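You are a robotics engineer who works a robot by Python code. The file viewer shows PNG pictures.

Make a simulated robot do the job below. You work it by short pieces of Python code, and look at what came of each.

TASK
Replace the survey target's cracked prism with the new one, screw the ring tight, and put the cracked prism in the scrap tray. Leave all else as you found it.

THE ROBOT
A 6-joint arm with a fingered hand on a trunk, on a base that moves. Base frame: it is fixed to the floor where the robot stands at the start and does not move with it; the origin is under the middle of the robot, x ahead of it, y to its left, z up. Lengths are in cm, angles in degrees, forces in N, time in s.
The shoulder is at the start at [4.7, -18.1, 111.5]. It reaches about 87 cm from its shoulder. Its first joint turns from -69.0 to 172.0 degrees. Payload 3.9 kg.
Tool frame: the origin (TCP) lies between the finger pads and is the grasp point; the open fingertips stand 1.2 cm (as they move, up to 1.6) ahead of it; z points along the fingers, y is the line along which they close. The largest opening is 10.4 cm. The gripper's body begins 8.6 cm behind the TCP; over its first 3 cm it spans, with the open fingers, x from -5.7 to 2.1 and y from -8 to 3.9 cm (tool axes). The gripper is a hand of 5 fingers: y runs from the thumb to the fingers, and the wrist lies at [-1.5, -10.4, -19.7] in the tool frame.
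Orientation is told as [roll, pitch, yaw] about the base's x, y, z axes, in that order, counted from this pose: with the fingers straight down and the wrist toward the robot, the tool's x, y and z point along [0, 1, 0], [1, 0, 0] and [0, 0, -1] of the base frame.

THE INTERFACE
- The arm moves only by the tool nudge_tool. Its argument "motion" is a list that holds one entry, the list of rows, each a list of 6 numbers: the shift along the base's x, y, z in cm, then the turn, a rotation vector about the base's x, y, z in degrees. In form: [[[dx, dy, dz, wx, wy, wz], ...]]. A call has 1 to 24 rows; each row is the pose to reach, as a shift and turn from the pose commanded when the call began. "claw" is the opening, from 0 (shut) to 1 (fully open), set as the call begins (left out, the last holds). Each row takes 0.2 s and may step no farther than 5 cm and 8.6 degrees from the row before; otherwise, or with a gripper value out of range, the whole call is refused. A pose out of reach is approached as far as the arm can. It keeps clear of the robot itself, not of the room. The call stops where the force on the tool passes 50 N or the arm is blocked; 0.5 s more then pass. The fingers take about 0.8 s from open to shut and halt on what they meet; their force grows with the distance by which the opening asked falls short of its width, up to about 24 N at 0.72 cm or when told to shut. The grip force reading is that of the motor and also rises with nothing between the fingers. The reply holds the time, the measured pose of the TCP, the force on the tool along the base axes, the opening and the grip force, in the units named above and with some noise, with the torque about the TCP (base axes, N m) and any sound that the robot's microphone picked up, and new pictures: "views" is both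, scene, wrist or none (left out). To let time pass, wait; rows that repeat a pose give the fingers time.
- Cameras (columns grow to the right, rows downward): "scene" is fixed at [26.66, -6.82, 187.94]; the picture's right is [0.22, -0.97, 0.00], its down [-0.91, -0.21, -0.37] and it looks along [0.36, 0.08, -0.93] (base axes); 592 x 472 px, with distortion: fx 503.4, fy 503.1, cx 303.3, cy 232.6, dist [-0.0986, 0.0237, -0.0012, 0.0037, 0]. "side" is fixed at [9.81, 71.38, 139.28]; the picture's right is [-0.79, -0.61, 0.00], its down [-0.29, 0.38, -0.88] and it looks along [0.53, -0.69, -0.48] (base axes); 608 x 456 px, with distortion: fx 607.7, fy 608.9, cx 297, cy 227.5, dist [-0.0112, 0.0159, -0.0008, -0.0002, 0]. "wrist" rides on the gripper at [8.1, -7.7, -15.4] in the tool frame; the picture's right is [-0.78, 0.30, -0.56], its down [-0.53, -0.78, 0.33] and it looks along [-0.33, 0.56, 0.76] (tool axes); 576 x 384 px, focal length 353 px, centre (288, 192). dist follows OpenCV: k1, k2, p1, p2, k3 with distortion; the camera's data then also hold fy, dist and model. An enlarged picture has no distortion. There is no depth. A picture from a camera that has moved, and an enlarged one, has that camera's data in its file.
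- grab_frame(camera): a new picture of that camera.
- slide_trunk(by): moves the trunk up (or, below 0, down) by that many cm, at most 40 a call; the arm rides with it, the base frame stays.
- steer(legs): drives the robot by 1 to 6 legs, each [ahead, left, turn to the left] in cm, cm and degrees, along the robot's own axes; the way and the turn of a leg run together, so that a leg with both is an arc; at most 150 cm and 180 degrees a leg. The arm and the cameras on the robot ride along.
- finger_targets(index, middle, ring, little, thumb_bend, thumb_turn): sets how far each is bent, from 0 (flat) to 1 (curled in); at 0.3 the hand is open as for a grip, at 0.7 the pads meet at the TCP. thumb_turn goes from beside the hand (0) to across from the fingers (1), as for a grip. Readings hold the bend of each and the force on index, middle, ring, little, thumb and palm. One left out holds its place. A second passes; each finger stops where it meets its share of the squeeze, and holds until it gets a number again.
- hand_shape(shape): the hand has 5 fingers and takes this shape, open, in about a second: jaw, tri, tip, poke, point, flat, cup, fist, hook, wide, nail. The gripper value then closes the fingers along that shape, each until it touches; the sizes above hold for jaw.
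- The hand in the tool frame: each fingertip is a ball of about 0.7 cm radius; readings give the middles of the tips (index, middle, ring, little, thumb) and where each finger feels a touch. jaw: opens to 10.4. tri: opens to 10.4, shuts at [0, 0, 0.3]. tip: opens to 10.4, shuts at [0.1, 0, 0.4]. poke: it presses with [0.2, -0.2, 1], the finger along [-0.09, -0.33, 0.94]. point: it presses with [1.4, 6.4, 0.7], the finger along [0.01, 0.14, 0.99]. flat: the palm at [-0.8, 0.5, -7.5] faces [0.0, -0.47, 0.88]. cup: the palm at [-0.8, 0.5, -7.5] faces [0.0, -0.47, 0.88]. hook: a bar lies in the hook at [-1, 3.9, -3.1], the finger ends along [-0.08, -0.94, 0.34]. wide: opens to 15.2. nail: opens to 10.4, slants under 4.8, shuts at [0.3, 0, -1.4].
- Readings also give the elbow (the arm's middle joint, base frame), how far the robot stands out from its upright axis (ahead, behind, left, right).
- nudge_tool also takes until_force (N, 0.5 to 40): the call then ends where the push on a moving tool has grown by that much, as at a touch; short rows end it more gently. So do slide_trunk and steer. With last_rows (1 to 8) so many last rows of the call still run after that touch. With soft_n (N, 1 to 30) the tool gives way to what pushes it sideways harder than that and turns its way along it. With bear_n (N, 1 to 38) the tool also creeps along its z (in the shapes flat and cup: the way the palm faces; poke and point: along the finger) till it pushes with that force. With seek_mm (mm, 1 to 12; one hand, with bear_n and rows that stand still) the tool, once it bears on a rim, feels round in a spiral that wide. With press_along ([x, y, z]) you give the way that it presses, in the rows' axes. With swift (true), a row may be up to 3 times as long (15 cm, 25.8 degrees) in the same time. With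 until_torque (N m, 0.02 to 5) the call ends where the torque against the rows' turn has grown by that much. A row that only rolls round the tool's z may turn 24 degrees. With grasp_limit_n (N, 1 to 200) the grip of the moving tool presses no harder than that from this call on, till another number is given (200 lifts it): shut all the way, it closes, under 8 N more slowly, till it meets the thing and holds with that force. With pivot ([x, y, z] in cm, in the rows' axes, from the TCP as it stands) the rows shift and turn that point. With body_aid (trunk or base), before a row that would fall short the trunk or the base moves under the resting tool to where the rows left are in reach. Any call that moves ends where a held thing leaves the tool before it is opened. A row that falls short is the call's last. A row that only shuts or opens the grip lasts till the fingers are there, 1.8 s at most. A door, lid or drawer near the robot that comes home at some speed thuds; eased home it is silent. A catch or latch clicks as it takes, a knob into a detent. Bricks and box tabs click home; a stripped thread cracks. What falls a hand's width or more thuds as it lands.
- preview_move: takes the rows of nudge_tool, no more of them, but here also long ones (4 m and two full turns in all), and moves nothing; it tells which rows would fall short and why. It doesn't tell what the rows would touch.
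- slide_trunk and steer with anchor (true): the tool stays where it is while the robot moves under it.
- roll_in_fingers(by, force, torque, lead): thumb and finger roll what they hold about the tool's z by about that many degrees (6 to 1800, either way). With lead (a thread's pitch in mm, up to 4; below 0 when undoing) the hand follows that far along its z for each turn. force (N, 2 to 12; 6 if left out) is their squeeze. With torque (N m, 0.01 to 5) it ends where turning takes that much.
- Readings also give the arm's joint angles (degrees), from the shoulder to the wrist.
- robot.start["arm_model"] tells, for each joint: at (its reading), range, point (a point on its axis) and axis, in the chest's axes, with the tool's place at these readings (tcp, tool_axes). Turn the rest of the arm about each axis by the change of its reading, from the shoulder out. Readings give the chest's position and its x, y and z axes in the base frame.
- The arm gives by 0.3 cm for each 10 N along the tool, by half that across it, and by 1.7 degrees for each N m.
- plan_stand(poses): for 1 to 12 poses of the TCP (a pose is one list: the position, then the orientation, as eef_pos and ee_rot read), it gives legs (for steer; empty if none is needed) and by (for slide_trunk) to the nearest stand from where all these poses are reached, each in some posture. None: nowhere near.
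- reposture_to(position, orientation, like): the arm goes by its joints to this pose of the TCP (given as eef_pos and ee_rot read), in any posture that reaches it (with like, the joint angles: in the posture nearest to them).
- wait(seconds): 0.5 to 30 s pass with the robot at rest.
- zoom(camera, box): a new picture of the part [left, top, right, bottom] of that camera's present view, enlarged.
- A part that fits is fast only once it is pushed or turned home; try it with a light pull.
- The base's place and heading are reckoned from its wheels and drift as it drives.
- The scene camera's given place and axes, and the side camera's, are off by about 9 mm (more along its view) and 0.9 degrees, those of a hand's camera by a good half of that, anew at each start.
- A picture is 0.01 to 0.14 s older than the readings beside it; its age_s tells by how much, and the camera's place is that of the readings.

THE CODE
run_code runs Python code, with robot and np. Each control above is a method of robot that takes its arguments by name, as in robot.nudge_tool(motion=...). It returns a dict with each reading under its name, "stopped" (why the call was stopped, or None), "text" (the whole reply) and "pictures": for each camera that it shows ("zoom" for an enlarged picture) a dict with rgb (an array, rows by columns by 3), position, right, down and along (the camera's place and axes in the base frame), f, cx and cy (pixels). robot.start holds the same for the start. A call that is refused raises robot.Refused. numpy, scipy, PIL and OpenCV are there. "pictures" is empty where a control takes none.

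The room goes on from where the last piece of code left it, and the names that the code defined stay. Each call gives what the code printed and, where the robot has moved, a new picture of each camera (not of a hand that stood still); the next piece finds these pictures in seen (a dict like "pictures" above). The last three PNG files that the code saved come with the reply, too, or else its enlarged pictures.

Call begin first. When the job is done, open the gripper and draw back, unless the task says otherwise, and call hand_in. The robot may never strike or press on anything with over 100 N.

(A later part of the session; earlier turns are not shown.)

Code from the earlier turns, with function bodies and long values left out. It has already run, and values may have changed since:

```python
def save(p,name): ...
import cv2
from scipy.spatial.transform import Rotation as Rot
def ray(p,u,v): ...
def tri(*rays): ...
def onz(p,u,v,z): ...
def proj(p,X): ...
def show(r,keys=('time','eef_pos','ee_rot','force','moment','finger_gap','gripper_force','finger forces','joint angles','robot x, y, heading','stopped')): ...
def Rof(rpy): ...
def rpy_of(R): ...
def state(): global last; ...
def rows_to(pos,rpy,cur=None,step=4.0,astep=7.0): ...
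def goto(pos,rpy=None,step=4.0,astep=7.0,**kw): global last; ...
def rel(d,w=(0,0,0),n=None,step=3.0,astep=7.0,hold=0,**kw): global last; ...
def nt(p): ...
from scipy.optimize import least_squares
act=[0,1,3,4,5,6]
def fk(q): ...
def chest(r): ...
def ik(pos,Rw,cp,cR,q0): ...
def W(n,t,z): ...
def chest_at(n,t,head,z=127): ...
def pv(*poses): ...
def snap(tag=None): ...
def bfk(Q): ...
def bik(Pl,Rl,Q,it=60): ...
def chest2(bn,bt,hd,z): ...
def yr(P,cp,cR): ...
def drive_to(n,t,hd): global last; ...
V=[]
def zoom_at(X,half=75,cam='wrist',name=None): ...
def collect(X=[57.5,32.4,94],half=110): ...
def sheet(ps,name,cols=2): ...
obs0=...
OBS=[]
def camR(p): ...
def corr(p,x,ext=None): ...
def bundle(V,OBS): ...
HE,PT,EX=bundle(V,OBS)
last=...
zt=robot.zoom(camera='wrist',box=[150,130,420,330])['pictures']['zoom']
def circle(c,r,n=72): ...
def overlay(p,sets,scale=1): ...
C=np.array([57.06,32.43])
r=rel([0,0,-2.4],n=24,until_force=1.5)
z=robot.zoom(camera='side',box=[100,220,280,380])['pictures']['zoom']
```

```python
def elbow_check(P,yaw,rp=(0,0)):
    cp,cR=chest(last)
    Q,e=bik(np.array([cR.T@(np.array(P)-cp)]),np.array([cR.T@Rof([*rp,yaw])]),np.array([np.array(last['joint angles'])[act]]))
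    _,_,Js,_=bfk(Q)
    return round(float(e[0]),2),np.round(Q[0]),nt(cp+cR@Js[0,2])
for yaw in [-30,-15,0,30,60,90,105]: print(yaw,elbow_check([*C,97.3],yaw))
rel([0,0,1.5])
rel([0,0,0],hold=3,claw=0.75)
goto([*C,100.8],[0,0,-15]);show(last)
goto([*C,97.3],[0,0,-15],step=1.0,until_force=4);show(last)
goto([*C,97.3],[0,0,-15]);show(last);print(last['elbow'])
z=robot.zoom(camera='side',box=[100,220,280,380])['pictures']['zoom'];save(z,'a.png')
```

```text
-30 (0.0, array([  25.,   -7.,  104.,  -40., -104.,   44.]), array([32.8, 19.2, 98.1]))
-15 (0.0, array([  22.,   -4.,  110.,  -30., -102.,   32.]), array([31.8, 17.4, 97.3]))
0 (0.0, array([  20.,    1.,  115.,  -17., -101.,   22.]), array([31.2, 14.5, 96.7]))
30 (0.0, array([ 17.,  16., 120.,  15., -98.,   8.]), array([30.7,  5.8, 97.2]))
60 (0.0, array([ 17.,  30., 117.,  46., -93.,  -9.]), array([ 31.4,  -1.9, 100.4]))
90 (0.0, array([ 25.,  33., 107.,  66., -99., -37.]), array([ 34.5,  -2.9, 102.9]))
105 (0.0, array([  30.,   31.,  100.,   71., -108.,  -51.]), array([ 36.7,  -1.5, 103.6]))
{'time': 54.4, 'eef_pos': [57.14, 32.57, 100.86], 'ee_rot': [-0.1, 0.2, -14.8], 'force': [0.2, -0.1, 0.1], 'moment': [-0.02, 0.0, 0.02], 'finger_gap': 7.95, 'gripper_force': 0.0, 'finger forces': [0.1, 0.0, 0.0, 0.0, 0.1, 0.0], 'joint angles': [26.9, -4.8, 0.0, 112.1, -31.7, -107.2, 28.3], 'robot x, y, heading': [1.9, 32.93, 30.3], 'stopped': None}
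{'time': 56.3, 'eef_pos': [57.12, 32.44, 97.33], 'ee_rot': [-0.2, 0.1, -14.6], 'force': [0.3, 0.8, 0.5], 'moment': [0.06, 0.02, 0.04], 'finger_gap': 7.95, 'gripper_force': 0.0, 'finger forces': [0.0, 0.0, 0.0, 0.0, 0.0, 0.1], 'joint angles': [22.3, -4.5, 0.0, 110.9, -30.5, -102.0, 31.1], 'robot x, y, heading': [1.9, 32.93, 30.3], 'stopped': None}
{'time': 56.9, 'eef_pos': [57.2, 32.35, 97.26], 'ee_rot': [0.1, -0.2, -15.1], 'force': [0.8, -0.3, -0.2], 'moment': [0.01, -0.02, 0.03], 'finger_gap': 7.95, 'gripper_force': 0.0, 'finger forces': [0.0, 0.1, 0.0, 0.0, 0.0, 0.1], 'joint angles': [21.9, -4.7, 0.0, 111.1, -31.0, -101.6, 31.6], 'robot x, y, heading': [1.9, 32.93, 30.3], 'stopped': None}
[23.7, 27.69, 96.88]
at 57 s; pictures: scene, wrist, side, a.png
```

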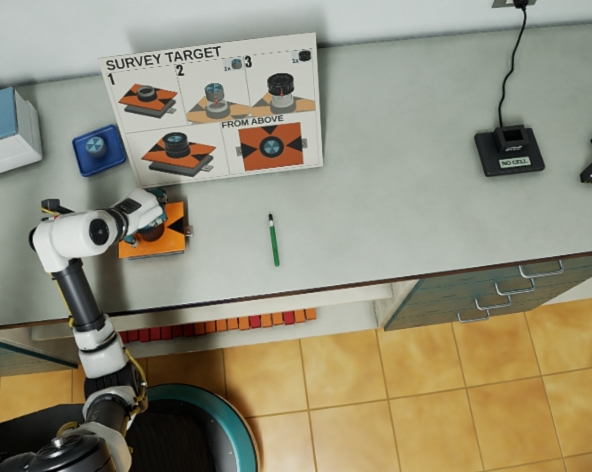

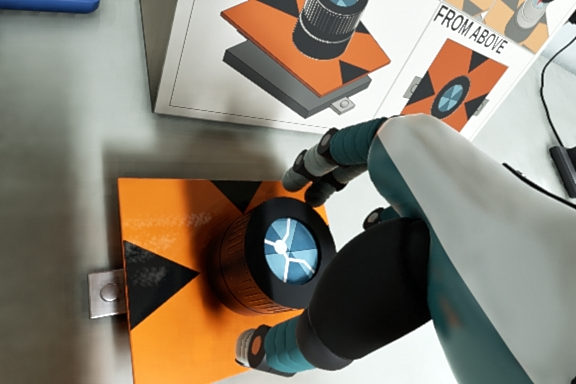

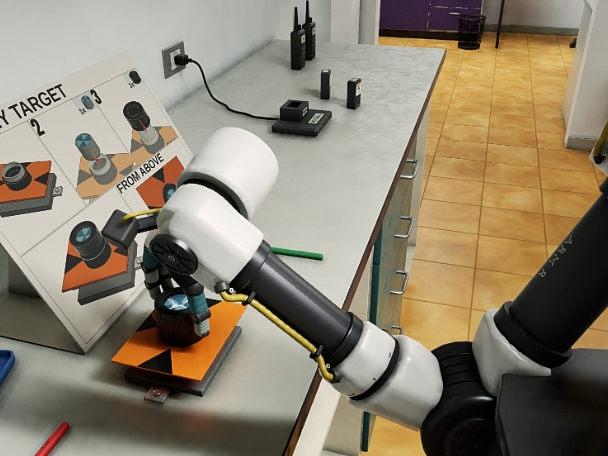

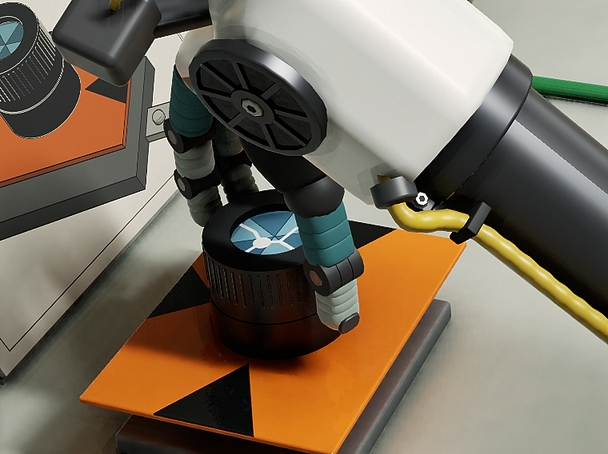

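```python
def brief(r=None):
    r=r or last
    print('t',r['time'],'p',r['eef_pos'],'rot',r['ee_rot'],'F',r['force'],'M',r['moment'],'gap',r['finger_gap'],'g',r['gripper_force'],'ff',r['finger forces'],[ (k,v) for k,v in r.items() if 'sound' in k or 'heard' in k])
rel([0,0,0],hold=2,claw=0.62);brief()
r=rel([0,0,0],hold=5,claw=0.0);print(r['text'])
for k in range(3):
    rel([0,0,0],[0,0,5],n=2,hold=2);brief()
```

```text
t 58.3 p [57.21, 32.34, 97.27] rot [0.1, -0.2, -15.1] F [-0.3, 0.6, -0.9] M [0.01, -0.01, -0.01] gap 6.53 g 0.1 ff [0.0, 0.0, 0.0, 0.0, 0.0, 0.1] []
time: 60.1
eef_pos: [57.23, 32.34, 97.26]
ee_rot: [0.1, -0.1, -15.1]
force: [0.6, 0.1, -0.2]
mean force: [0.34, -0.05, 0.06]
moment: [0.01, 0.04, 0.01]
finger_gap: 4.48
gripper_force: 23.4
shape: tri
bend: [0.51, 0.52, 1.0, 1.0, 0.55, 1.0]
finger forces: [12.1, 10.8, 0.0, 0.0, 23.4, 0.0]
fingertips: [[1.02, 3.07, 0.41], [-0.94, 3.13, 0.39], [-2.45, -0.69, -6.31], [-3.56, -0.62, -6.89], [-0.01, -3.27, 0.28]]
touch: [[0.77, 2.71, 0.43], [-0.71, 2.7, 0.34], -, -, [-0.01, -2.89, 0.28]]
joint angles: [22.0, -4.7, 0.0, 111.0, -30.9, -101.7, 31.6]
elbow: [23.7, 27.69, 96.88]
joints allow a turn about the tool's z of: [40.0, -130.0]
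trunk travel left (down, up): [-37.3, 8.4]
robot x, y, heading: [1.9, 32.93, 30.3]
stands out: [52.4, 31.6, 28.6, 34.3]
chest position: [0.2, 31.5, 127.06]
chest axes: [[0.8619, 0.5066, -0.0209], [-0.5067, 0.8621, 0.002], [0.0191, 0.0089, 0.9998]]
t 61.1 p [57.11, 32.34, 97.33] rot [-0.1, 0.1, -10.9] F [0.1, -3.6, 0.7] M [-0.01, 0.01, -0.25] gap 4.44 g 24.4 ff [11.8, 12.3, 0.0, 0.1, 24.3, 0.0] []
t 62.1 p [57.12, 32.37, 97.34] rot [0.1, 0.0, -5.9] F [0.5, -2.0, -0.1] M [0.01, 0.05, -0.35] gap 4.44 g 23.9 ff [11.7, 13.4, 0.0, 0.0, 24.5, 0.0] []
t 62.9 p [57.04, 32.36, 97.28] rot [0.3, 0.1, -0.7] F [0.1, 0.6, -0.4] M [-0.04, 0.0, -0.22] gap 4.37 g 23.8 ff [11.7, 14.4, 0.1, 0.0, 25.1, 0.0] []
at 63 s; pictures: scene, wrist, side
```

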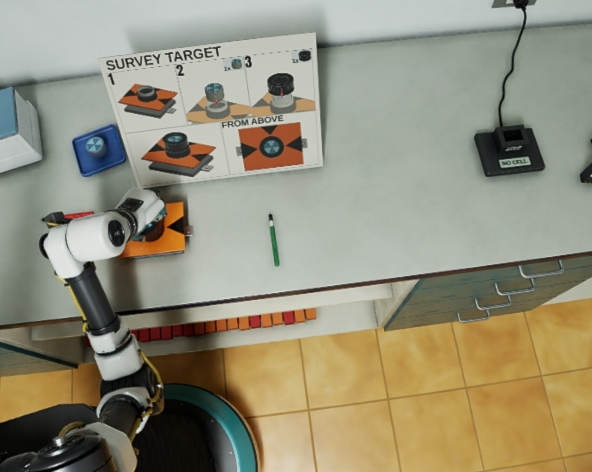

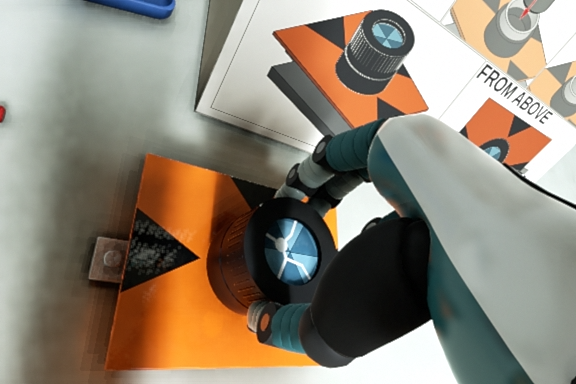

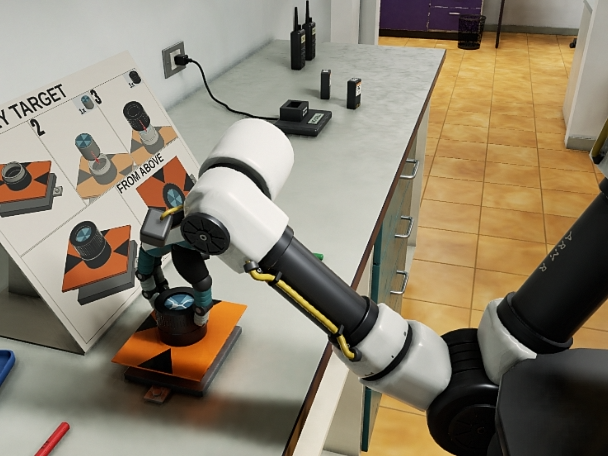

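```python
def mf(): return last.get('mean force')
turned=15
for a in [5,10,15,20,25,25]:
    rel([0,0,0.2*a/360],[0,0,a],astep=5,hold=2);turned+=a;brief();print('   ',turned,mf())
z=robot.zoom(camera='side',box=[120,250,250,360])['pictures']['zoom'];save(z,'a.png')
```

```text
t 63.7 p [57.04, 32.44, 97.23] rot [0.2, 0.0, 4.3] F [-0.5, 2.9, -0.5] M [0.05, -0.05, -0.15] gap 4.38 g 23.3 ff [12.2, 13.8, 0.0, 0.0, 24.7, 0.1] []
    20 [-0.52, 2.86, 0.16]
t 64.6 p [57.03, 32.43, 97.24] rot [0.4, -0.1, 14.6] F [0.5, 1.7, -0.3] M [0.05, -0.01, -0.04] gap 4.38 g 24.3 ff [13.1, 14.0, 0.0, 0.0, 23.5, 0.0] []
    30 [1.04, 2.99, 0.18]
t 65.7 p [57.09, 32.48, 97.19] rot [0.0, -0.3, 29.5] F [2.2, -0.3, 1.1] M [0.0, 0.03, -0.01] gap 4.39 g 23.5 ff [13.9, 14.0, 0.0, 0.1, 23.8, 0.0] []
    45 [2.23, 0.84, 0.8]
t 67.1 p [57.1, 32.47, 97.21] rot [0.0, -0.3, 49.6] F [4.1, 0.5, -0.8] M [0.03, -0.02, -0.05] gap 4.39 g 23.5 ff [13.9, 14.5, 0.1, 0.0, 23.5, 0.0] []
    65 [2.97, 0.92, 0.0]
t 68.6 p [57.14, 32.49, 97.22] rot [0.1, -0.1, 74.4] F [4.0, 0.6, 0.5] M [0.02, -0.01, -0.03] gap 4.39 g 23.6 ff [13.2, 14.1, 0.0, 0.0, 23.8, 0.0] []
    90 [3.67, 0.64, -0.35]
t 70.1 p [57.16, 32.42, 97.33] rot [-0.1, -0.3, 99.7] F [5.1, 1.4, 0.5] M [-0.01, -0.04, -0.03] gap 4.41 g 24.0 ff [13.9, 13.9, 0.0, 0.0, 24.0, 0.0] []
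    115 [4.33, 1.31, 0.2]
at 70 s; pictures: scene, wrist, side, a.png
```

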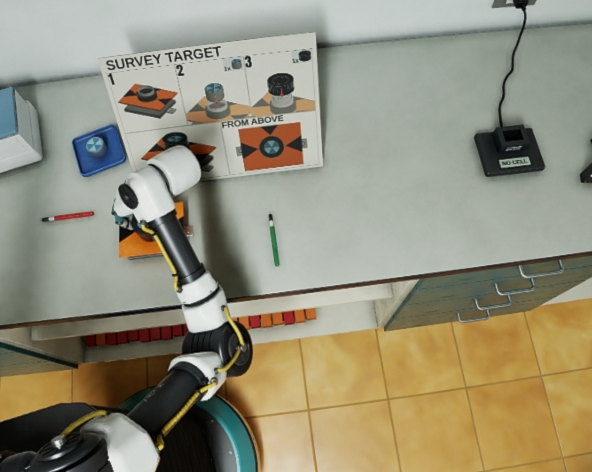

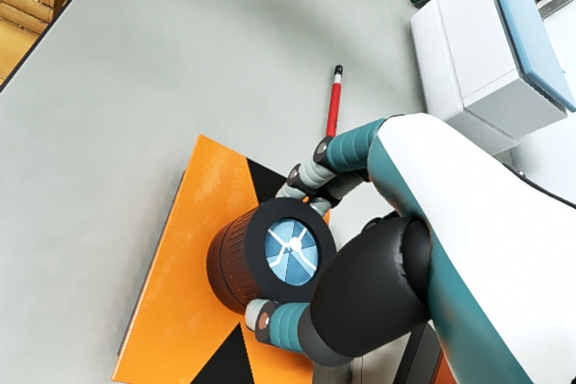

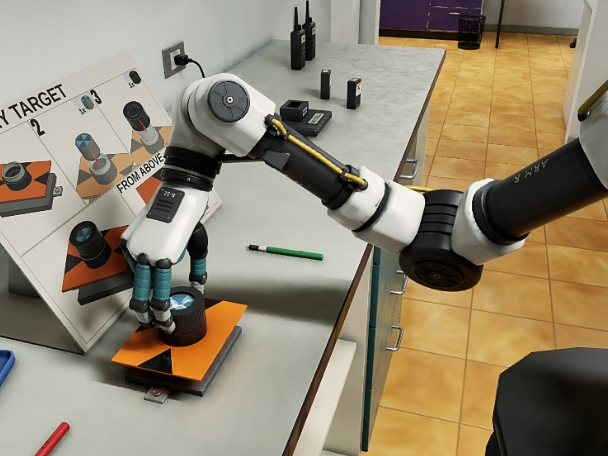

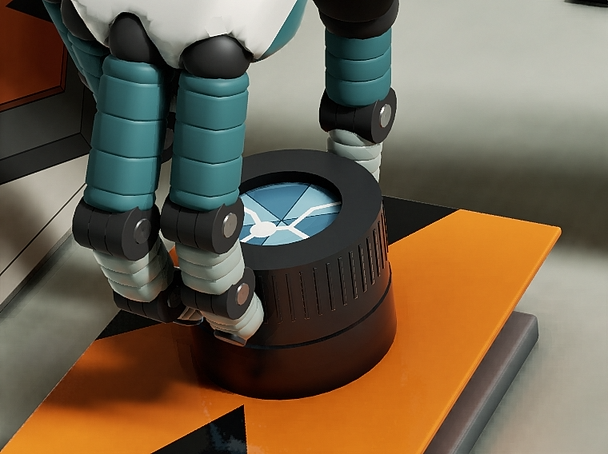

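```python
C=np.array([57.18,32.44])
def pulltest(d=0.5,f=3.0):
    z0=last['eef_pos'][2]
    r=rel([0,0,d],n=5,until_force=f)
    print('pull dz',round(r['eef_pos'][2]-z0,2),'F',r['force'],'stopped',bool(r['stopped']))
    return not r['stopped']
def unscrew_stroke(z,a=115,pitch=0.25,y0=-15):
    global turned
    rel([0,0,0],hold=3,claw=0.68)
    goto([*C,z],[0,0,y0],astep=8)
    rel([0,0,0],hold=4,claw=0.0);brief()
    rel([0,0,pitch*a/360],[0,0,a],astep=6,hold=2);turned+=a;brief();print('   ',turned,mf())
free=pulltest()
if not free:
    unscrew_stroke(97.35); free=pulltest()
z=robot.zoom(camera='side',box=[120,250,250,360])['pictures']['zoom'];save(z,'a.png')
```

```text
STOP stopped in row 5: the force on the tool changed by as much as was asked; the commanded pose now lies on the row's line, as far along as the tool got
pull dz 0.0 F [4.1, 0.3, 0.8] stopped True
t 78.7 p [57.11, 32.44, 97.38] rot [-0.2, 0.3, -14.8] F [-0.3, -0.1, 0.7] M [0.02, 0.0, 0.01] gap 4.47 g 23.9 ff [10.3, 11.3, 0.0, 0.1, 22.5, 0.0] []
t 83.4 p [57.02, 32.44, 97.54] rot [0.2, 0.1, 99.8] F [-0.7, 1.5, 0.9] M [0.02, -0.02, -0.03] gap 4.32 g 24.3 ff [13.1, 14.2, 0.0, 0.0, 24.1, 0.0] []
    230 [0.03, 1.51, 0.17]
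STOP stopped in row 4: the force on the tool changed by as much as was asked; the commanded pose now lies on the row's line, as far along as the tool got
pull dz 0.01 F [-1.3, 0.6, 0.0] stopped True
at 85 s; pictures: scene, wrist, side, a.png
```

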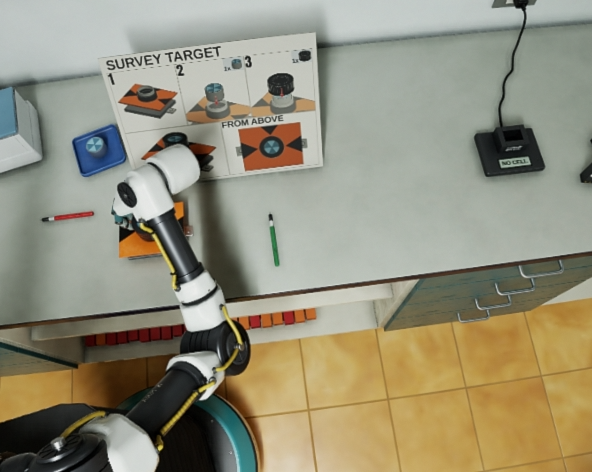

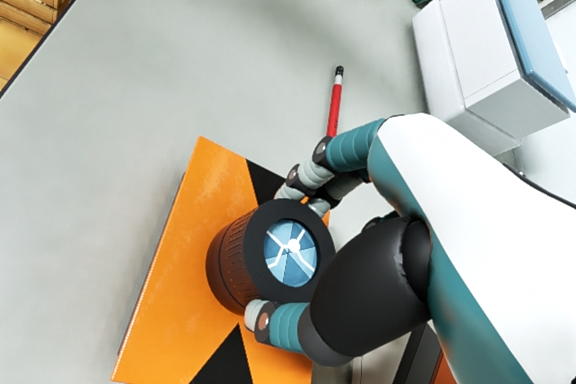

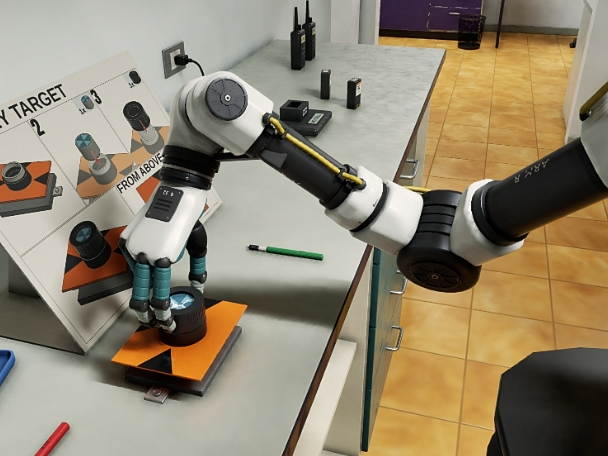

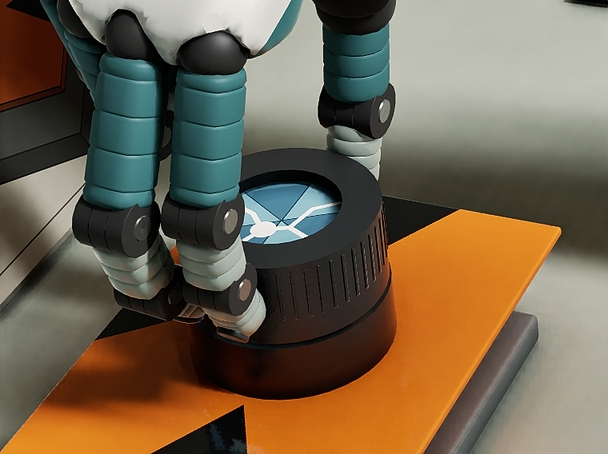

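```python
zs_=[]
for k in range(4):
    unscrew_stroke(97.35+0.3*turned/360,pitch=0.3)
    free=pulltest(d=0.6)
    zs_.append(robot.zoom(camera='side',box=[120,250,250,360])['pictures']['zoom'])
    if free: break
sheet(zs_,'a.png');print(turned,free)
```

```text
t 92.1 p [57.24, 32.42, 97.39] rot [-0.2, 0.2, -15.0] F [-0.3, -1.9, -0.1] M [0.02, 0.04, 0.0] gap 4.37 g 24.5 ff [11.4, 12.6, 0.1, 0.0, 23.5, 0.0] []
t 96.6 p [57.06, 32.67, 97.55] rot [0.3, -0.2, 100.2] F [-0.8, 4.4, 0.0] M [-0.02, -0.03, -0.05] gap 4.35 g 23.9 ff [13.8, 14.4, 0.1, 0.1, 22.1, 0.0] []
    345 [-3.49, 4.39, 0.25]
STOP stopped in row 3: the force on the tool changed by as much as was asked; the commanded pose now lies on the row's line, as far along as the tool got
pull dz 0.01 F [-0.1, 3.1, -1.8] stopped True
t 105.1 p [57.1, 32.68, 97.77] rot [-0.1, 0.0, -14.9] F [-0.3, 0.2, 0.5] M [-0.02, 0.04, 0.03] gap 4.45 g 24.7 ff [11.3, 11.9, 0.0, 0.1, 23.4, 0.0] []
t 109.6 p [57.02, 32.47, 97.75] rot [0.1, -0.1, 100.2] F [-4.1, 0.6, 0.9] M [0.04, 0.01, -0.03] gap 4.33 g 24.3 ff [13.3, 13.5, 0.1, 0.0, 22.4, 0.1] []
    460 [-5.53, 1.53, -0.12]
STOP stopped in row 4: the force on the tool changed by as much as was asked; the commanded pose now lies on the row's line, as far along as the tool got
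pull dz 0.0 F [-2.0, 1.2, -1.5] stopped True
t 118.3 p [57.07, 32.54, 97.68] rot [-0.3, 0.3, -15.0] F [-0.5, 0.1, 0.2] M [0.0, 0.04, 0.0] gap 4.49 g 24.0 ff [11.0, 10.6, 0.0, 0.0, 22.9, 0.0] []
t 122.8 p [57.08, 32.45, 97.81] rot [-0.1, 0.1, 100.3] F [-2.2, 1.5, -0.9] M [0.07, 0.01, -0.02] gap 4.41 g 24.1 ff [12.6, 12.5, 0.0, 0.0, 21.8, 0.0] []
    575 [-3.56, 2.02, -1.59]
STOP stopped in row 3: the force on the tool changed by as much as was asked; the commanded pose now lies on the row's line, as far along as the tool got
pull dz 0.0 F [-3.8, 2.2, 0.4] stopped True
t 132.2 p [57.27, 32.49, 97.91] rot [-0.5, 0.1, -15.2] F [1.5, 0.8, 0.4] M [-0.02, -0.02, 0.0] gap 4.38 g 24.3 ff [12.0, 11.8, 0.1, 0.1, 22.6, 0.1] []
t 136.7 p [56.94, 32.56, 98.03] rot [0.1, -0.2, 100.2] F [-6.5, 6.7, 0.3] M [0.08, 0.01, -0.05] gap 4.18 g 24.2 ff [13.6, 14.2, 0.0, 0.0, 21.3, 0.0] []
    690 [-6.56, 5.15, -0.16]
STOP stopped in row 4: the force on the tool changed by as much as was asked; the commanded pose now lies on the row's line, as far along as the tool got
pull dz -0.09 F [-1.7, 2.7, -0.1] stopped True
690 False
at 138 s; pictures: scene, wrist, side, a.png
```

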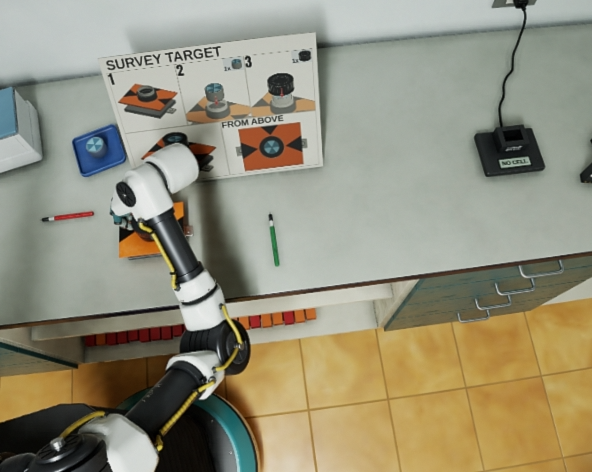

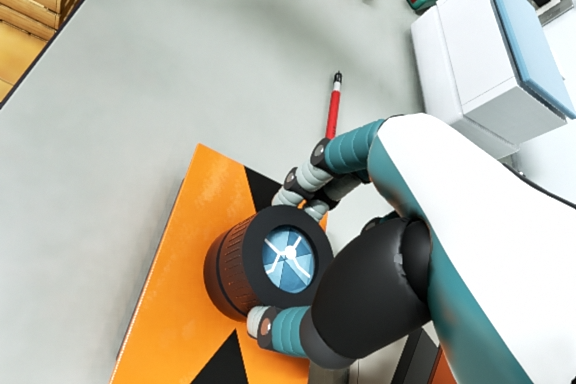

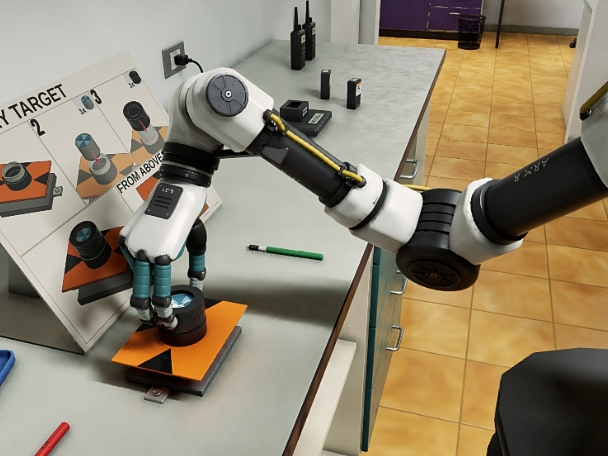

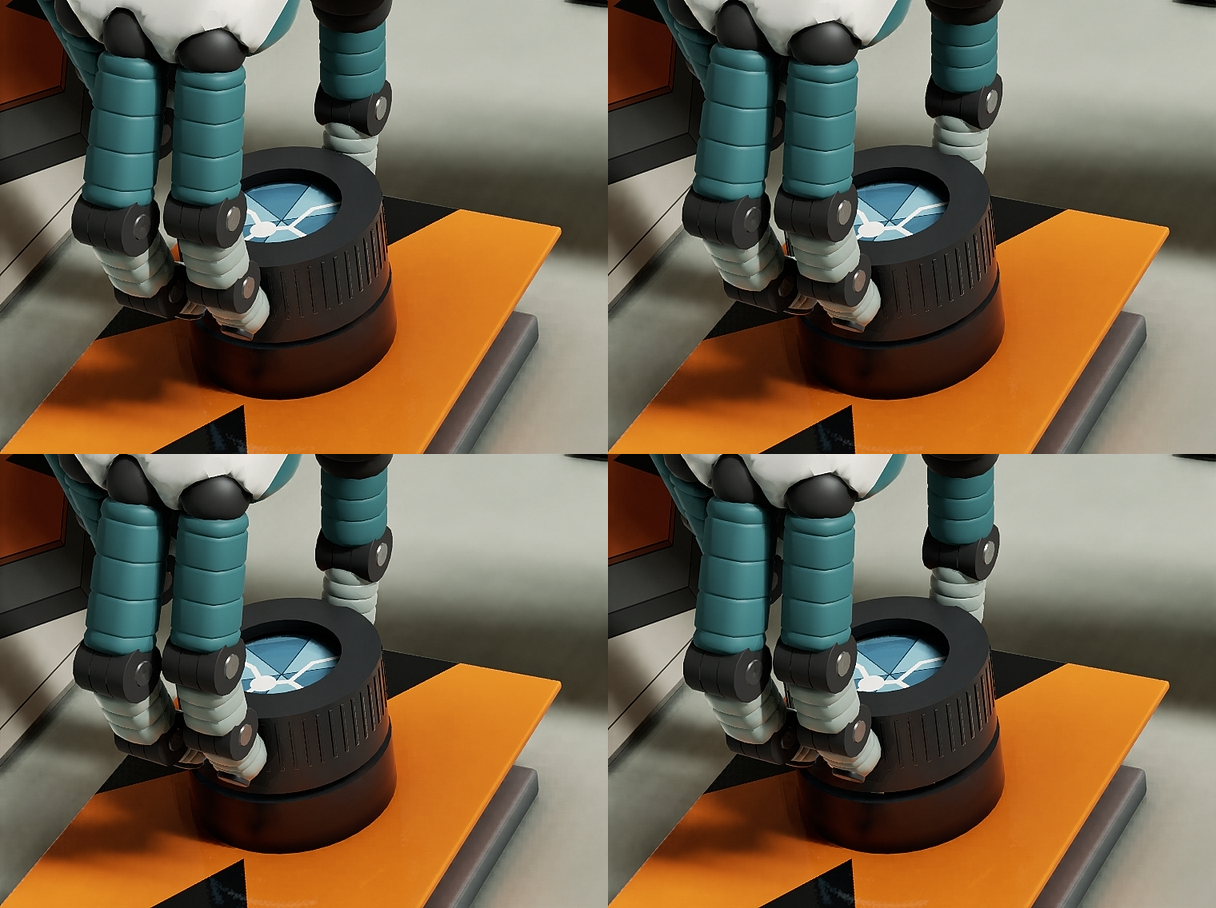

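```python
def relax(n=3,k=0.025,z=False):
    for i in range(n):
        rel([0,0,0],hold=2);F=np.array(mf())
        if np.linalg.norm(F[:3 if z else 2])<0.8: break
        d=F*k
        if not z: d[2]=0
        rel(d,n=1)
    rel([0,0,0],hold=2);print('relaxed',last['eef_pos'],mf())
relax(4,z=True)
for i in range(3):
    rel([0,0,0.08],n=1,hold=3);print(last['eef_pos'],mf())
    if mf()[2]<-4: break
z=robot.zoom(camera='side',box=[120,250,250,360])['pictures']['zoom'];save(z,'a.png')
```

```text
relaxed [56.89, 32.77, 97.89] [-0.33, -0.84, -1.13]
[56.88, 32.78, 97.91] [-1.44, -0.71, -2.02]
[56.88, 32.78, 97.94] [-1.82, -0.98, -5.07]
at 146 s; pictures: scene, wrist, side, a.png
```

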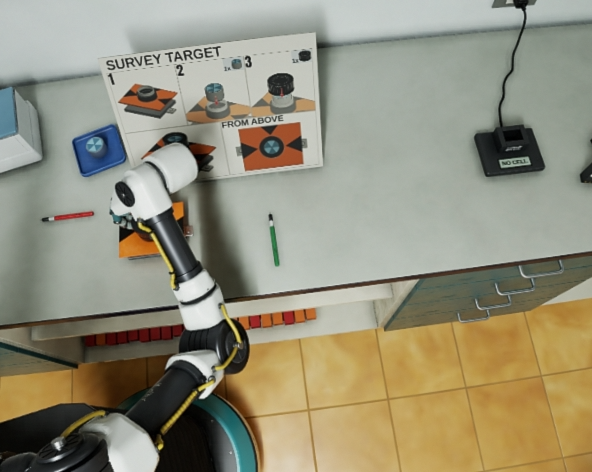

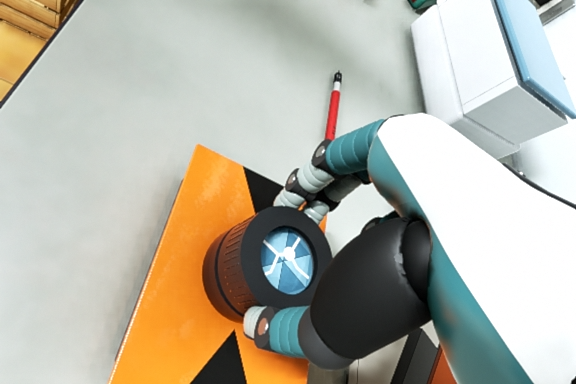

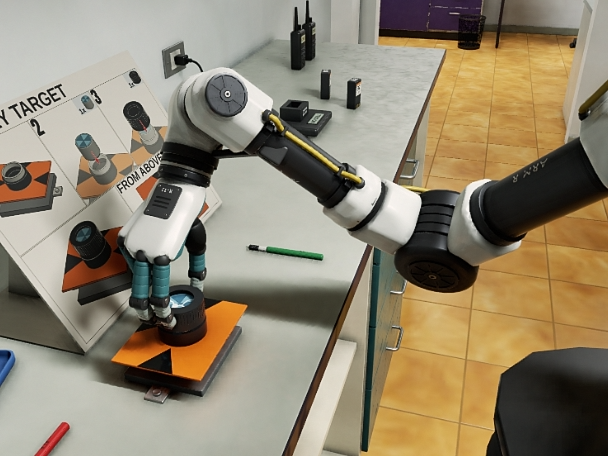

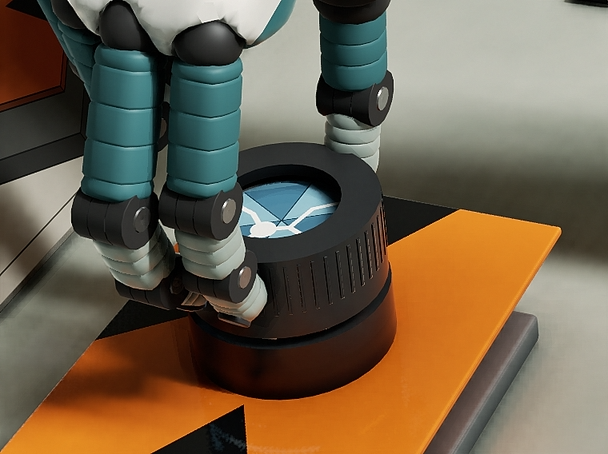

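```python
C=np.array([57.08,32.47])
def pull2():
    relax(2,z=True)
    z0=last['eef_pos'][2]
    for i in range(5):
        rel([0,0,0.1],n=1,hold=3)
        if mf()[2]<-3.5:
            print('held',round(last['eef_pos'][2]-z0,2),mf()); rel([0,0,-0.1],n=1); return False
    print('free',round(last['eef_pos'][2]-z0,2),mf());return True
rel([0,0,-0.15],n=1)
zs_=[]
for k in range(4):
    unscrew_stroke(97.3+0.15*turned/360,pitch=0.15)
    free=pull2()
    zs_.append(robot.zoom(camera='side',box=[120,250,250,360])['pictures']['zoom'])
    if free: break
sheet(zs_,'a.png');print(turned,free)
```

```text
t 153.6 p [56.92, 32.55, 97.6] rot [0.0, 0.1, -14.7] F [0.9, 1.2, 0.0] M [-0.03, -0.01, 0.06] gap 4.52 g 24.2 ff [11.7, 11.7, 0.1, 0.1, 23.7, 0.0] []
t 158.1 p [56.95, 32.47, 97.65] rot [-0.2, 0.0, 99.9] F [2.6, 0.1, 0.1] M [0.0, -0.04, -0.07] gap 4.39 g 24.7 ff [11.2, 12.0, 0.0, 0.1, 22.9, 0.0] []
    805 [2.32, -0.59, -0.22]
relaxed [57.13, 32.43, 97.64] [1.39, -0.61, 0.15]
held 0.03 [-0.88, -0.67, -5.23]
t 170.9 p [56.94, 32.52, 97.79] rot [-0.3, 0.2, -14.7] F [1.0, 0.8, -0.2] M [0.01, 0.03, 0.03] gap 4.51 g 23.9 ff [11.4, 11.7, 0.0, 0.0, 22.9, 0.0] []
t 175.5 p [56.99, 32.37, 97.84] rot [0.1, 0.0, 100.1] F [0.5, -1.7, 0.0] M [0.02, -0.02, -0.02] gap 4.41 g 24.0 ff [11.3, 11.5, 0.0, 0.0, 23.9, 0.1] []
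    920 [-0.22, -0.79, 0.05]
relaxed [56.98, 32.36, 97.82] [0.82, 0.15, 0.5]
held 0.04 [1.3, 2.28, -4.69]
t 188.3 p [56.96, 32.53, 97.61] rot [-0.5, 0.1, -15.1] F [1.3, -0.4, 0.0] M [0.01, 0.01, -0.02] gap 4.52 g 24.0 ff [12.2, 11.7, 0.1, 0.0, 23.0, 0.0] []
t 192.8 p [57.02, 32.55, 97.67] rot [-0.1, 0.2, 100.1] F [3.5, -0.1, 0.6] M [-0.04, -0.03, -0.04] gap 4.44 g 23.8 ff [12.6, 13.8, 0.0, 0.0, 24.1, 0.0] []
    1035 [2.08, 0.07, 0.01]
relaxed [57.07, 32.53, 97.67] [-0.76, 1.12, 0.21]
held 0.06 [-1.44, -0.04, -5.21]
t 205.7 p [57.19, 32.56, 97.88] rot [-0.3, -0.1, -14.7] F [-0.2, 0.6, 0.7] M [0.04, 0.04, 0.05] gap 4.39 g 23.8 ff [11.3, 10.9, 0.0, 0.1, 23.8, 0.0] []
t 210.2 p [57.06, 32.57, 97.98] rot [0.0, -0.4, 100.2] F [-0.7, 1.6, 0.3] M [0.07, 0.0, -0.04] gap 4.24 g 24.3 ff [13.5, 12.5, 0.0, 0.0, 22.8, 0.1] []
    1150 [-1.25, 1.4, -0.09]
relaxed [57.07, 32.62, 97.95] [-0.82, 0.06, 0.11]
free 0.51 [0.15, 0.0, -0.67]
1150 True
at 218 s; pictures: scene, wrist, side, a.png
```

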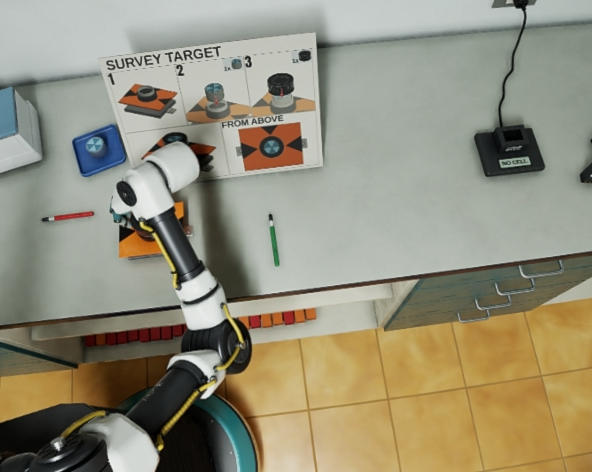

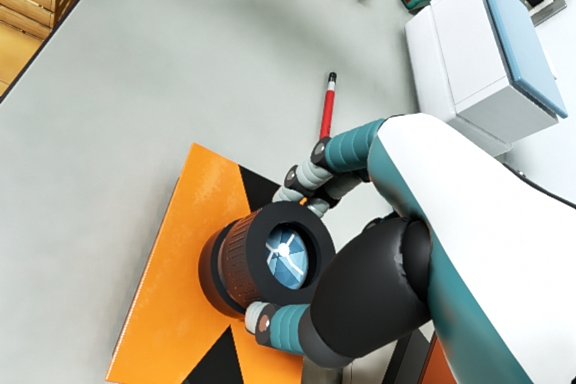

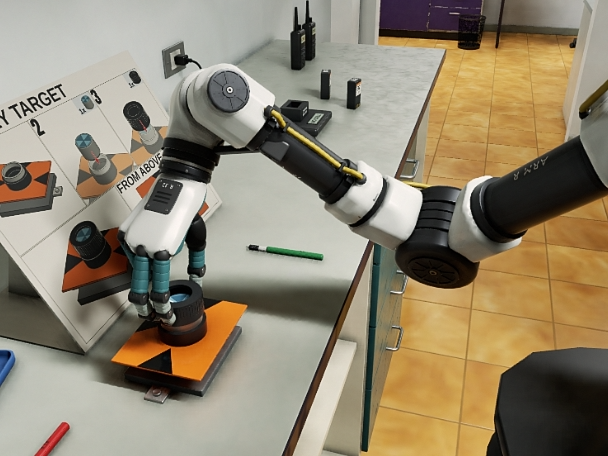

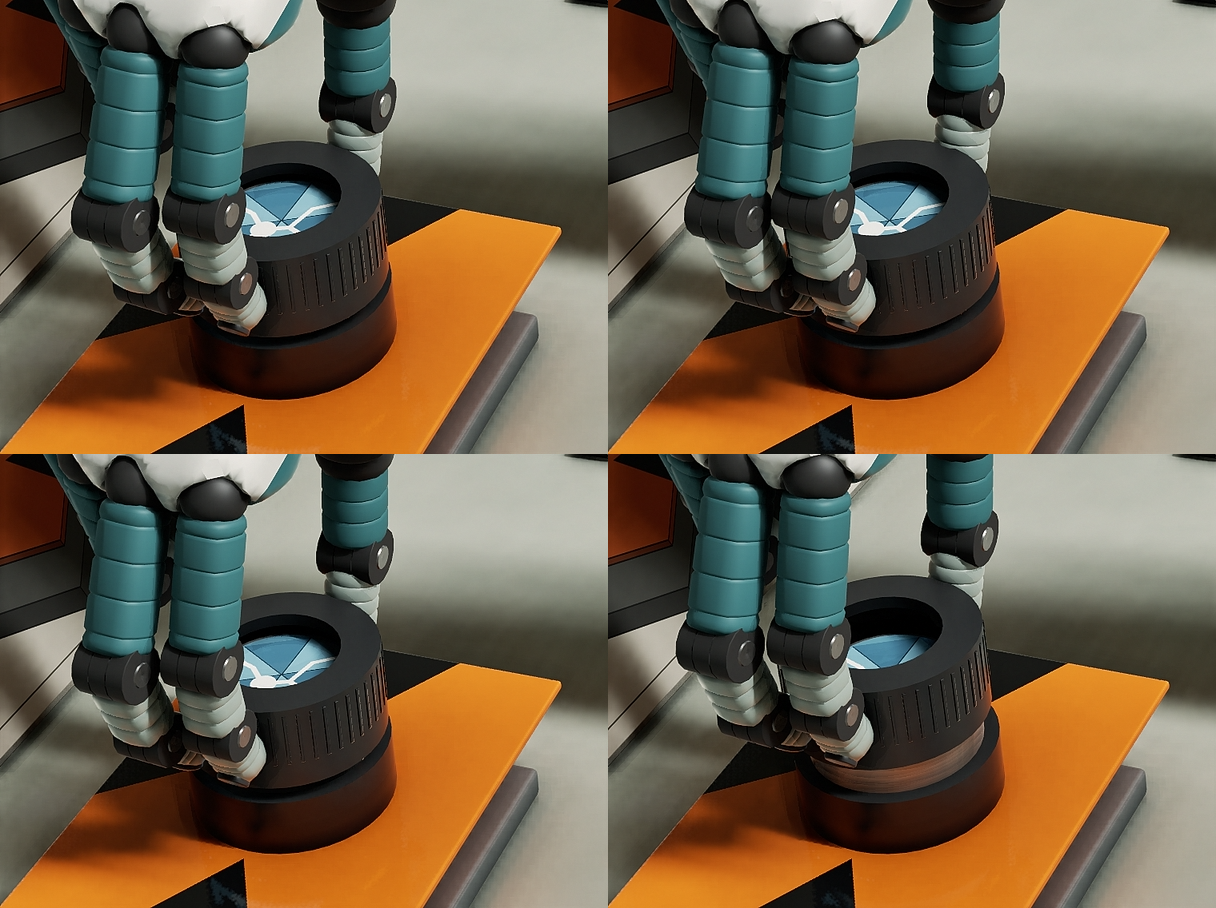

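```python
rel([0,0,3.5],n=10,until_force=4);brief()
z1=robot.zoom(camera='side',box=[120,230,260,360])['pictures']['zoom']
z2=robot.zoom(camera='wrist',box=[170,170,380,340])['pictures']['zoom']
sheet([z1,z2],'a.png')
RP=W(63,-5.5,0)[:2]
for zz in [102,92]: print(elbow_check([*RP,zz],40))
print(robot.preview_move(motion=[rows_to([*RP,102],[0,0,40])])['text'])
```

```text
t 220.3 p [57.17, 32.59, 101.79] rot [-0.1, -0.4, 100.0] F [0.2, 0.8, -1.1] M [-0.05, -0.03, 0.03] gap 4.24 g 23.9 ff [12.8, 13.0, 0.1, 0.0, 23.8, 0.1] []
(5.25, array([ -8.,  86., 119.,  73., -50.,  20.]), array([ 26.3, -19.6, 124.3]))
(0.0, array([-15.,  72., 112.,  58., -46.,  16.]), array([ 23.4, -18.4, 116.1]))
would fall short: row 7, 8, 9 (row 7: the arm can't take that pose from this posture; short by 0.9 cm and 3.0 degrees; the last pose is in reach with the trunk moved by -30.0 cm; with body_aid the robot looks for a place from which the rows are in reach)
fingertips at the last pose, as now bent (base frame): [[62.6, 19.3, 101.6], [63.8, 18.0, 101.7], [62.2, 14.5, 108.7], [62.9, 13.5, 109.2], [58.4, 14.5, 101.8]]
at 220 s; pictures: scene, wrist, side, a.png
```

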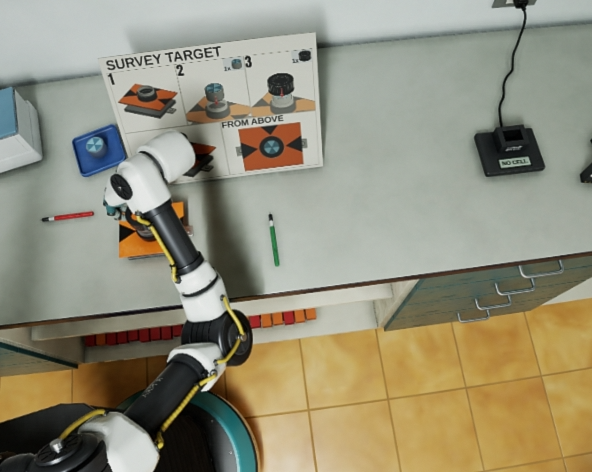

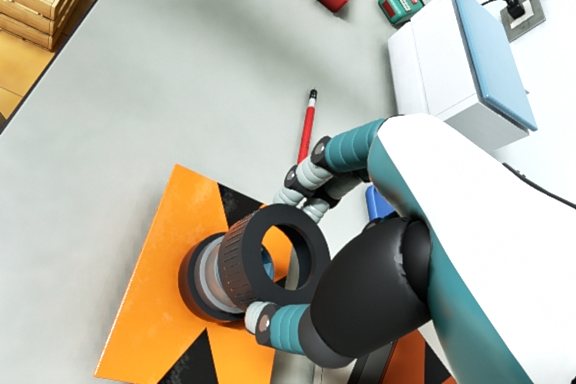

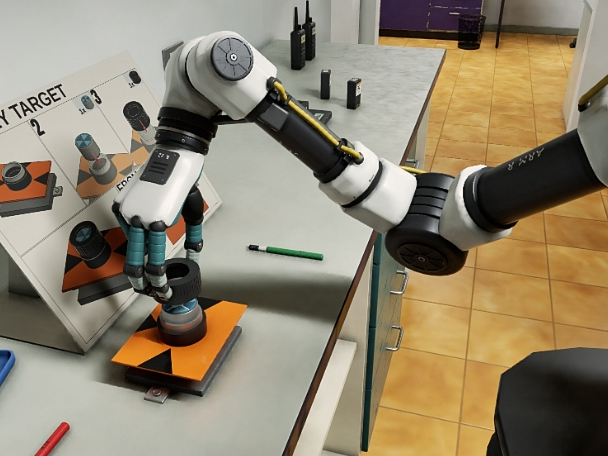

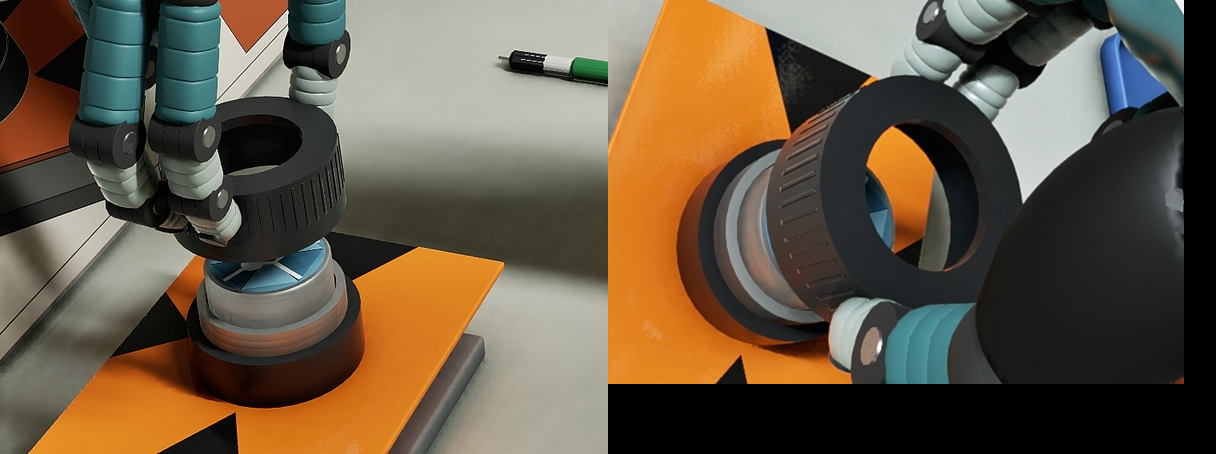

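```python
def path_rows(wps,step=3.0,astep=7.0):
    p0=np.array(last['eef_pos']);Ra=Rof(last['ee_rot']);rows=[]
    pa,Rb=p0,Ra
    for P,rpy in wps:
        P=np.array(P,float);Rn=Rof(rpy)
        w=Rot.from_matrix(Rn@Rb.T).as_rotvec(degrees=True)
        n=int(max(1,np.ceil(np.linalg.norm(P-pa)/step),np.ceil(np.linalg.norm(w)/astep)))
        for i in range(1,n+1):
            Ri=Rot.from_rotvec(w*i/n,degrees=True).as_matrix()@Rb
            rows.append(list(map(float,np.r_[pa+(P-pa)*i/n-p0,Rot.from_matrix(Ri@Ra.T).as_rotvec(degrees=True)])))
        pa,Rb=P,Rn
    return rows
def pvw(wps,**k): return robot.preview_move(motion=[path_rows(wps,**k)])['text'].split('fingertips')[0].strip()
for n,t,yaw in [(67,-5,70),(67,-5,85),(66,-4.5,100),(68,-5,55)]:
    P=W(n,t,0)[:2]
    print(n,t,yaw,pvw([([*P,101.5],[0,0,yaw]),([*P,91.8],[0,0,yaw])]),elbow_check([*P,101.5],yaw),elbow_check([*P,92],yaw))
for n,t,yaw in [(62,26,70),(62,26,90),(64,26,60)]:
    P=W(n,t,0)[:2]
    print(n,t,yaw,pvw([([*P,101.5],[0,0,yaw]),([*P,91.8],[0,0,yaw])]),elbow_check([*P,101.5],yaw),elbow_check([*P,92],yaw))
```

```text
67 -5 70 every row is in reach (0.0, array([ 20.,  61.,  98.,  83., -81., -30.]), array([ 30.9, -14.6, 112.7])) (0.0, array([ 15.,  53.,  92.,  76., -75., -38.]), array([ 30. , -12.1, 108.1]))
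67 -5 85 every row is in reach (0.0, array([ 29.,  55.,  90.,  85., -93., -47.]), array([ 33.9, -12.3, 111.6])) (0.0, array([ 23.,  49.,  83.,  79., -87., -56.]), array([ 32.9, -10.2, 107.9]))
66 -4.5 100 every row is in reach (0.0, array([  34.,   52.,   85.,   86., -104.,  -60.]), array([ 35.9, -10.6, 111.3])) (0.0, array([ 28.,  46.,  78.,  79., -98., -70.]), array([ 34.8,  -8.7, 107.8]))
68 -5 55 every row is in reach (0.0, array([ 17.,  61., 102.,  73., -75., -12.]), array([ 30. , -14.8, 112.3])) (0.0, array([ 11.,  52.,  96.,  65., -69., -20.]), array([ 29. , -12. , 107.4]))
62 26 70 would fall short: row 5, 6 (row 5: joint 5 at its end (1 is at the shoulder); short by 0.9 cm and 2.0 degrees; another posture of the arm reaches the last pose; with body_aid the robot looks for a place from which the rows are in reach) (0.65, array([  29.,   -9.,  119.,   15., -115.,  -27.]), array([34.4, 20.9, 99.4])) (0.0, array([  18.,   -8.,  114.,   15., -101.,  -33.]), array([29.2, 19.4, 96.5]))
62 26 90 would fall short: row 5, 6, 7 (row 5: joint 5 at its end (1 is at the shoulder); short by 2.7 cm and 2.0 degrees; another posture of the arm reaches the last pose; with body_aid the robot looks for a place from which the rows are in reach) (3.2, array([  32.,   -2.,  116.,   35., -115.,  -34.]), array([36.8, 16.9, 99.9])) (0.0, array([  22.,   -2.,  109.,   31., -107.,  -44.]), array([32. , 16.3, 97.1]))
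64 26 60 would fall short: row 7, 8, 9, 10 (row 7: the arm would meet the robot's body; short by 0.9 cm and 0.0 degrees; another posture of the arm reaches the last pose; with body_aid the robot looks for a place from which the rows are in reach) (0.0, array([  30.,  -12.,  116.,    6., -111.,  -23.]), array([34.6, 22.4, 99.9])) (0.0, array([ 19., -11., 110.,   7., -96., -26.]), array([29.6, 20.7, 97. ]))
at 220 s; pictures: scene, wrist, side
```

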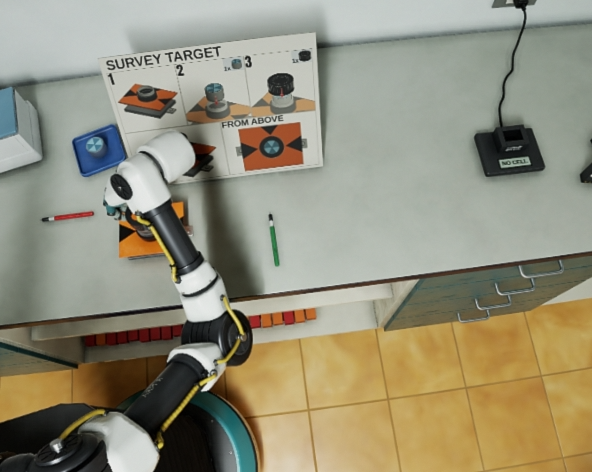

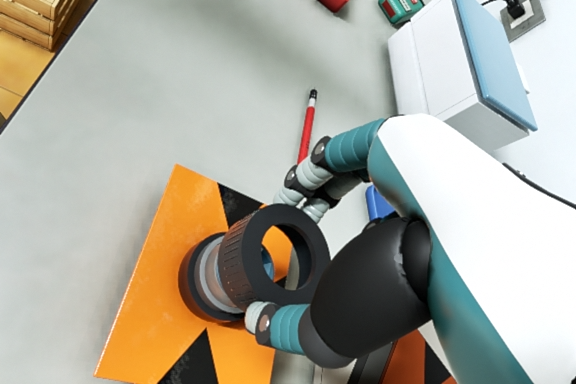

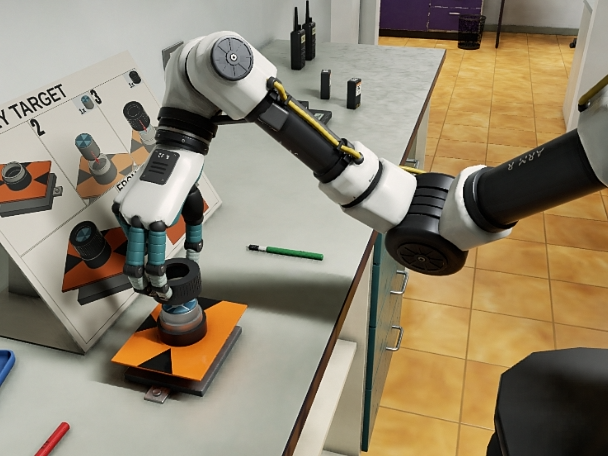

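```python
RP=W(67,-5,0)[:2]
goto([*RP,101.8],[0,0,75],step=2.5);brief()
goto([*RP,93.5],[0,0,75],step=2.0,until_force=4);brief()
z1=zoom_at([*RP,92],55,'side')
z2=robot.zoom(camera='wrist',box=[170,170,380,340])['pictures']['zoom']
r=rel([0,0,-2.4],n=20,until_force=2.5);brief()
z3=zoom_at([*RP,92],55,'side')
z4=robot.zoom(camera='wrist',box=[170,170,380,340])['pictures']['zoom']
sheet([z1,z2,z3,z4],'a.png')
```

```text
t 222.2 p [64.53, 18.7, 101.88] rot [0.1, 0.1, 75.1] F [0.0, 0.1, -1.3] M [0.0, 0.02, 0.01] gap 4.3 g 24.3 ff [13.8, 14.2, 0.1, 0.1, 23.6, 0.1] []
t 226.1 p [64.54, 18.15, 93.36] rot [0.2, 0.1, 74.6] F [0.3, 0.0, 0.3] M [0.0, 0.01, 0.03] gap 4.23 g 24.1 ff [12.1, 13.2, 0.0, 0.1, 23.7, 0.1] []
STOP stopped in row 13: the force on the tool changed by as much as was asked; the commanded pose now lies on the row's line, as far along as the tool got
t 229.1 p [64.5, 18.31, 92.28] rot [0.1, 0.1, 74.6] F [0.0, -0.7, 0.2] M [-0.01, -0.03, 0.0] gap 4.25 g 24.1 ff [13.1, 13.0, 0.0, 0.1, 23.6, 0.0] []
at 229 s; pictures: scene, wrist, side, a.png
```

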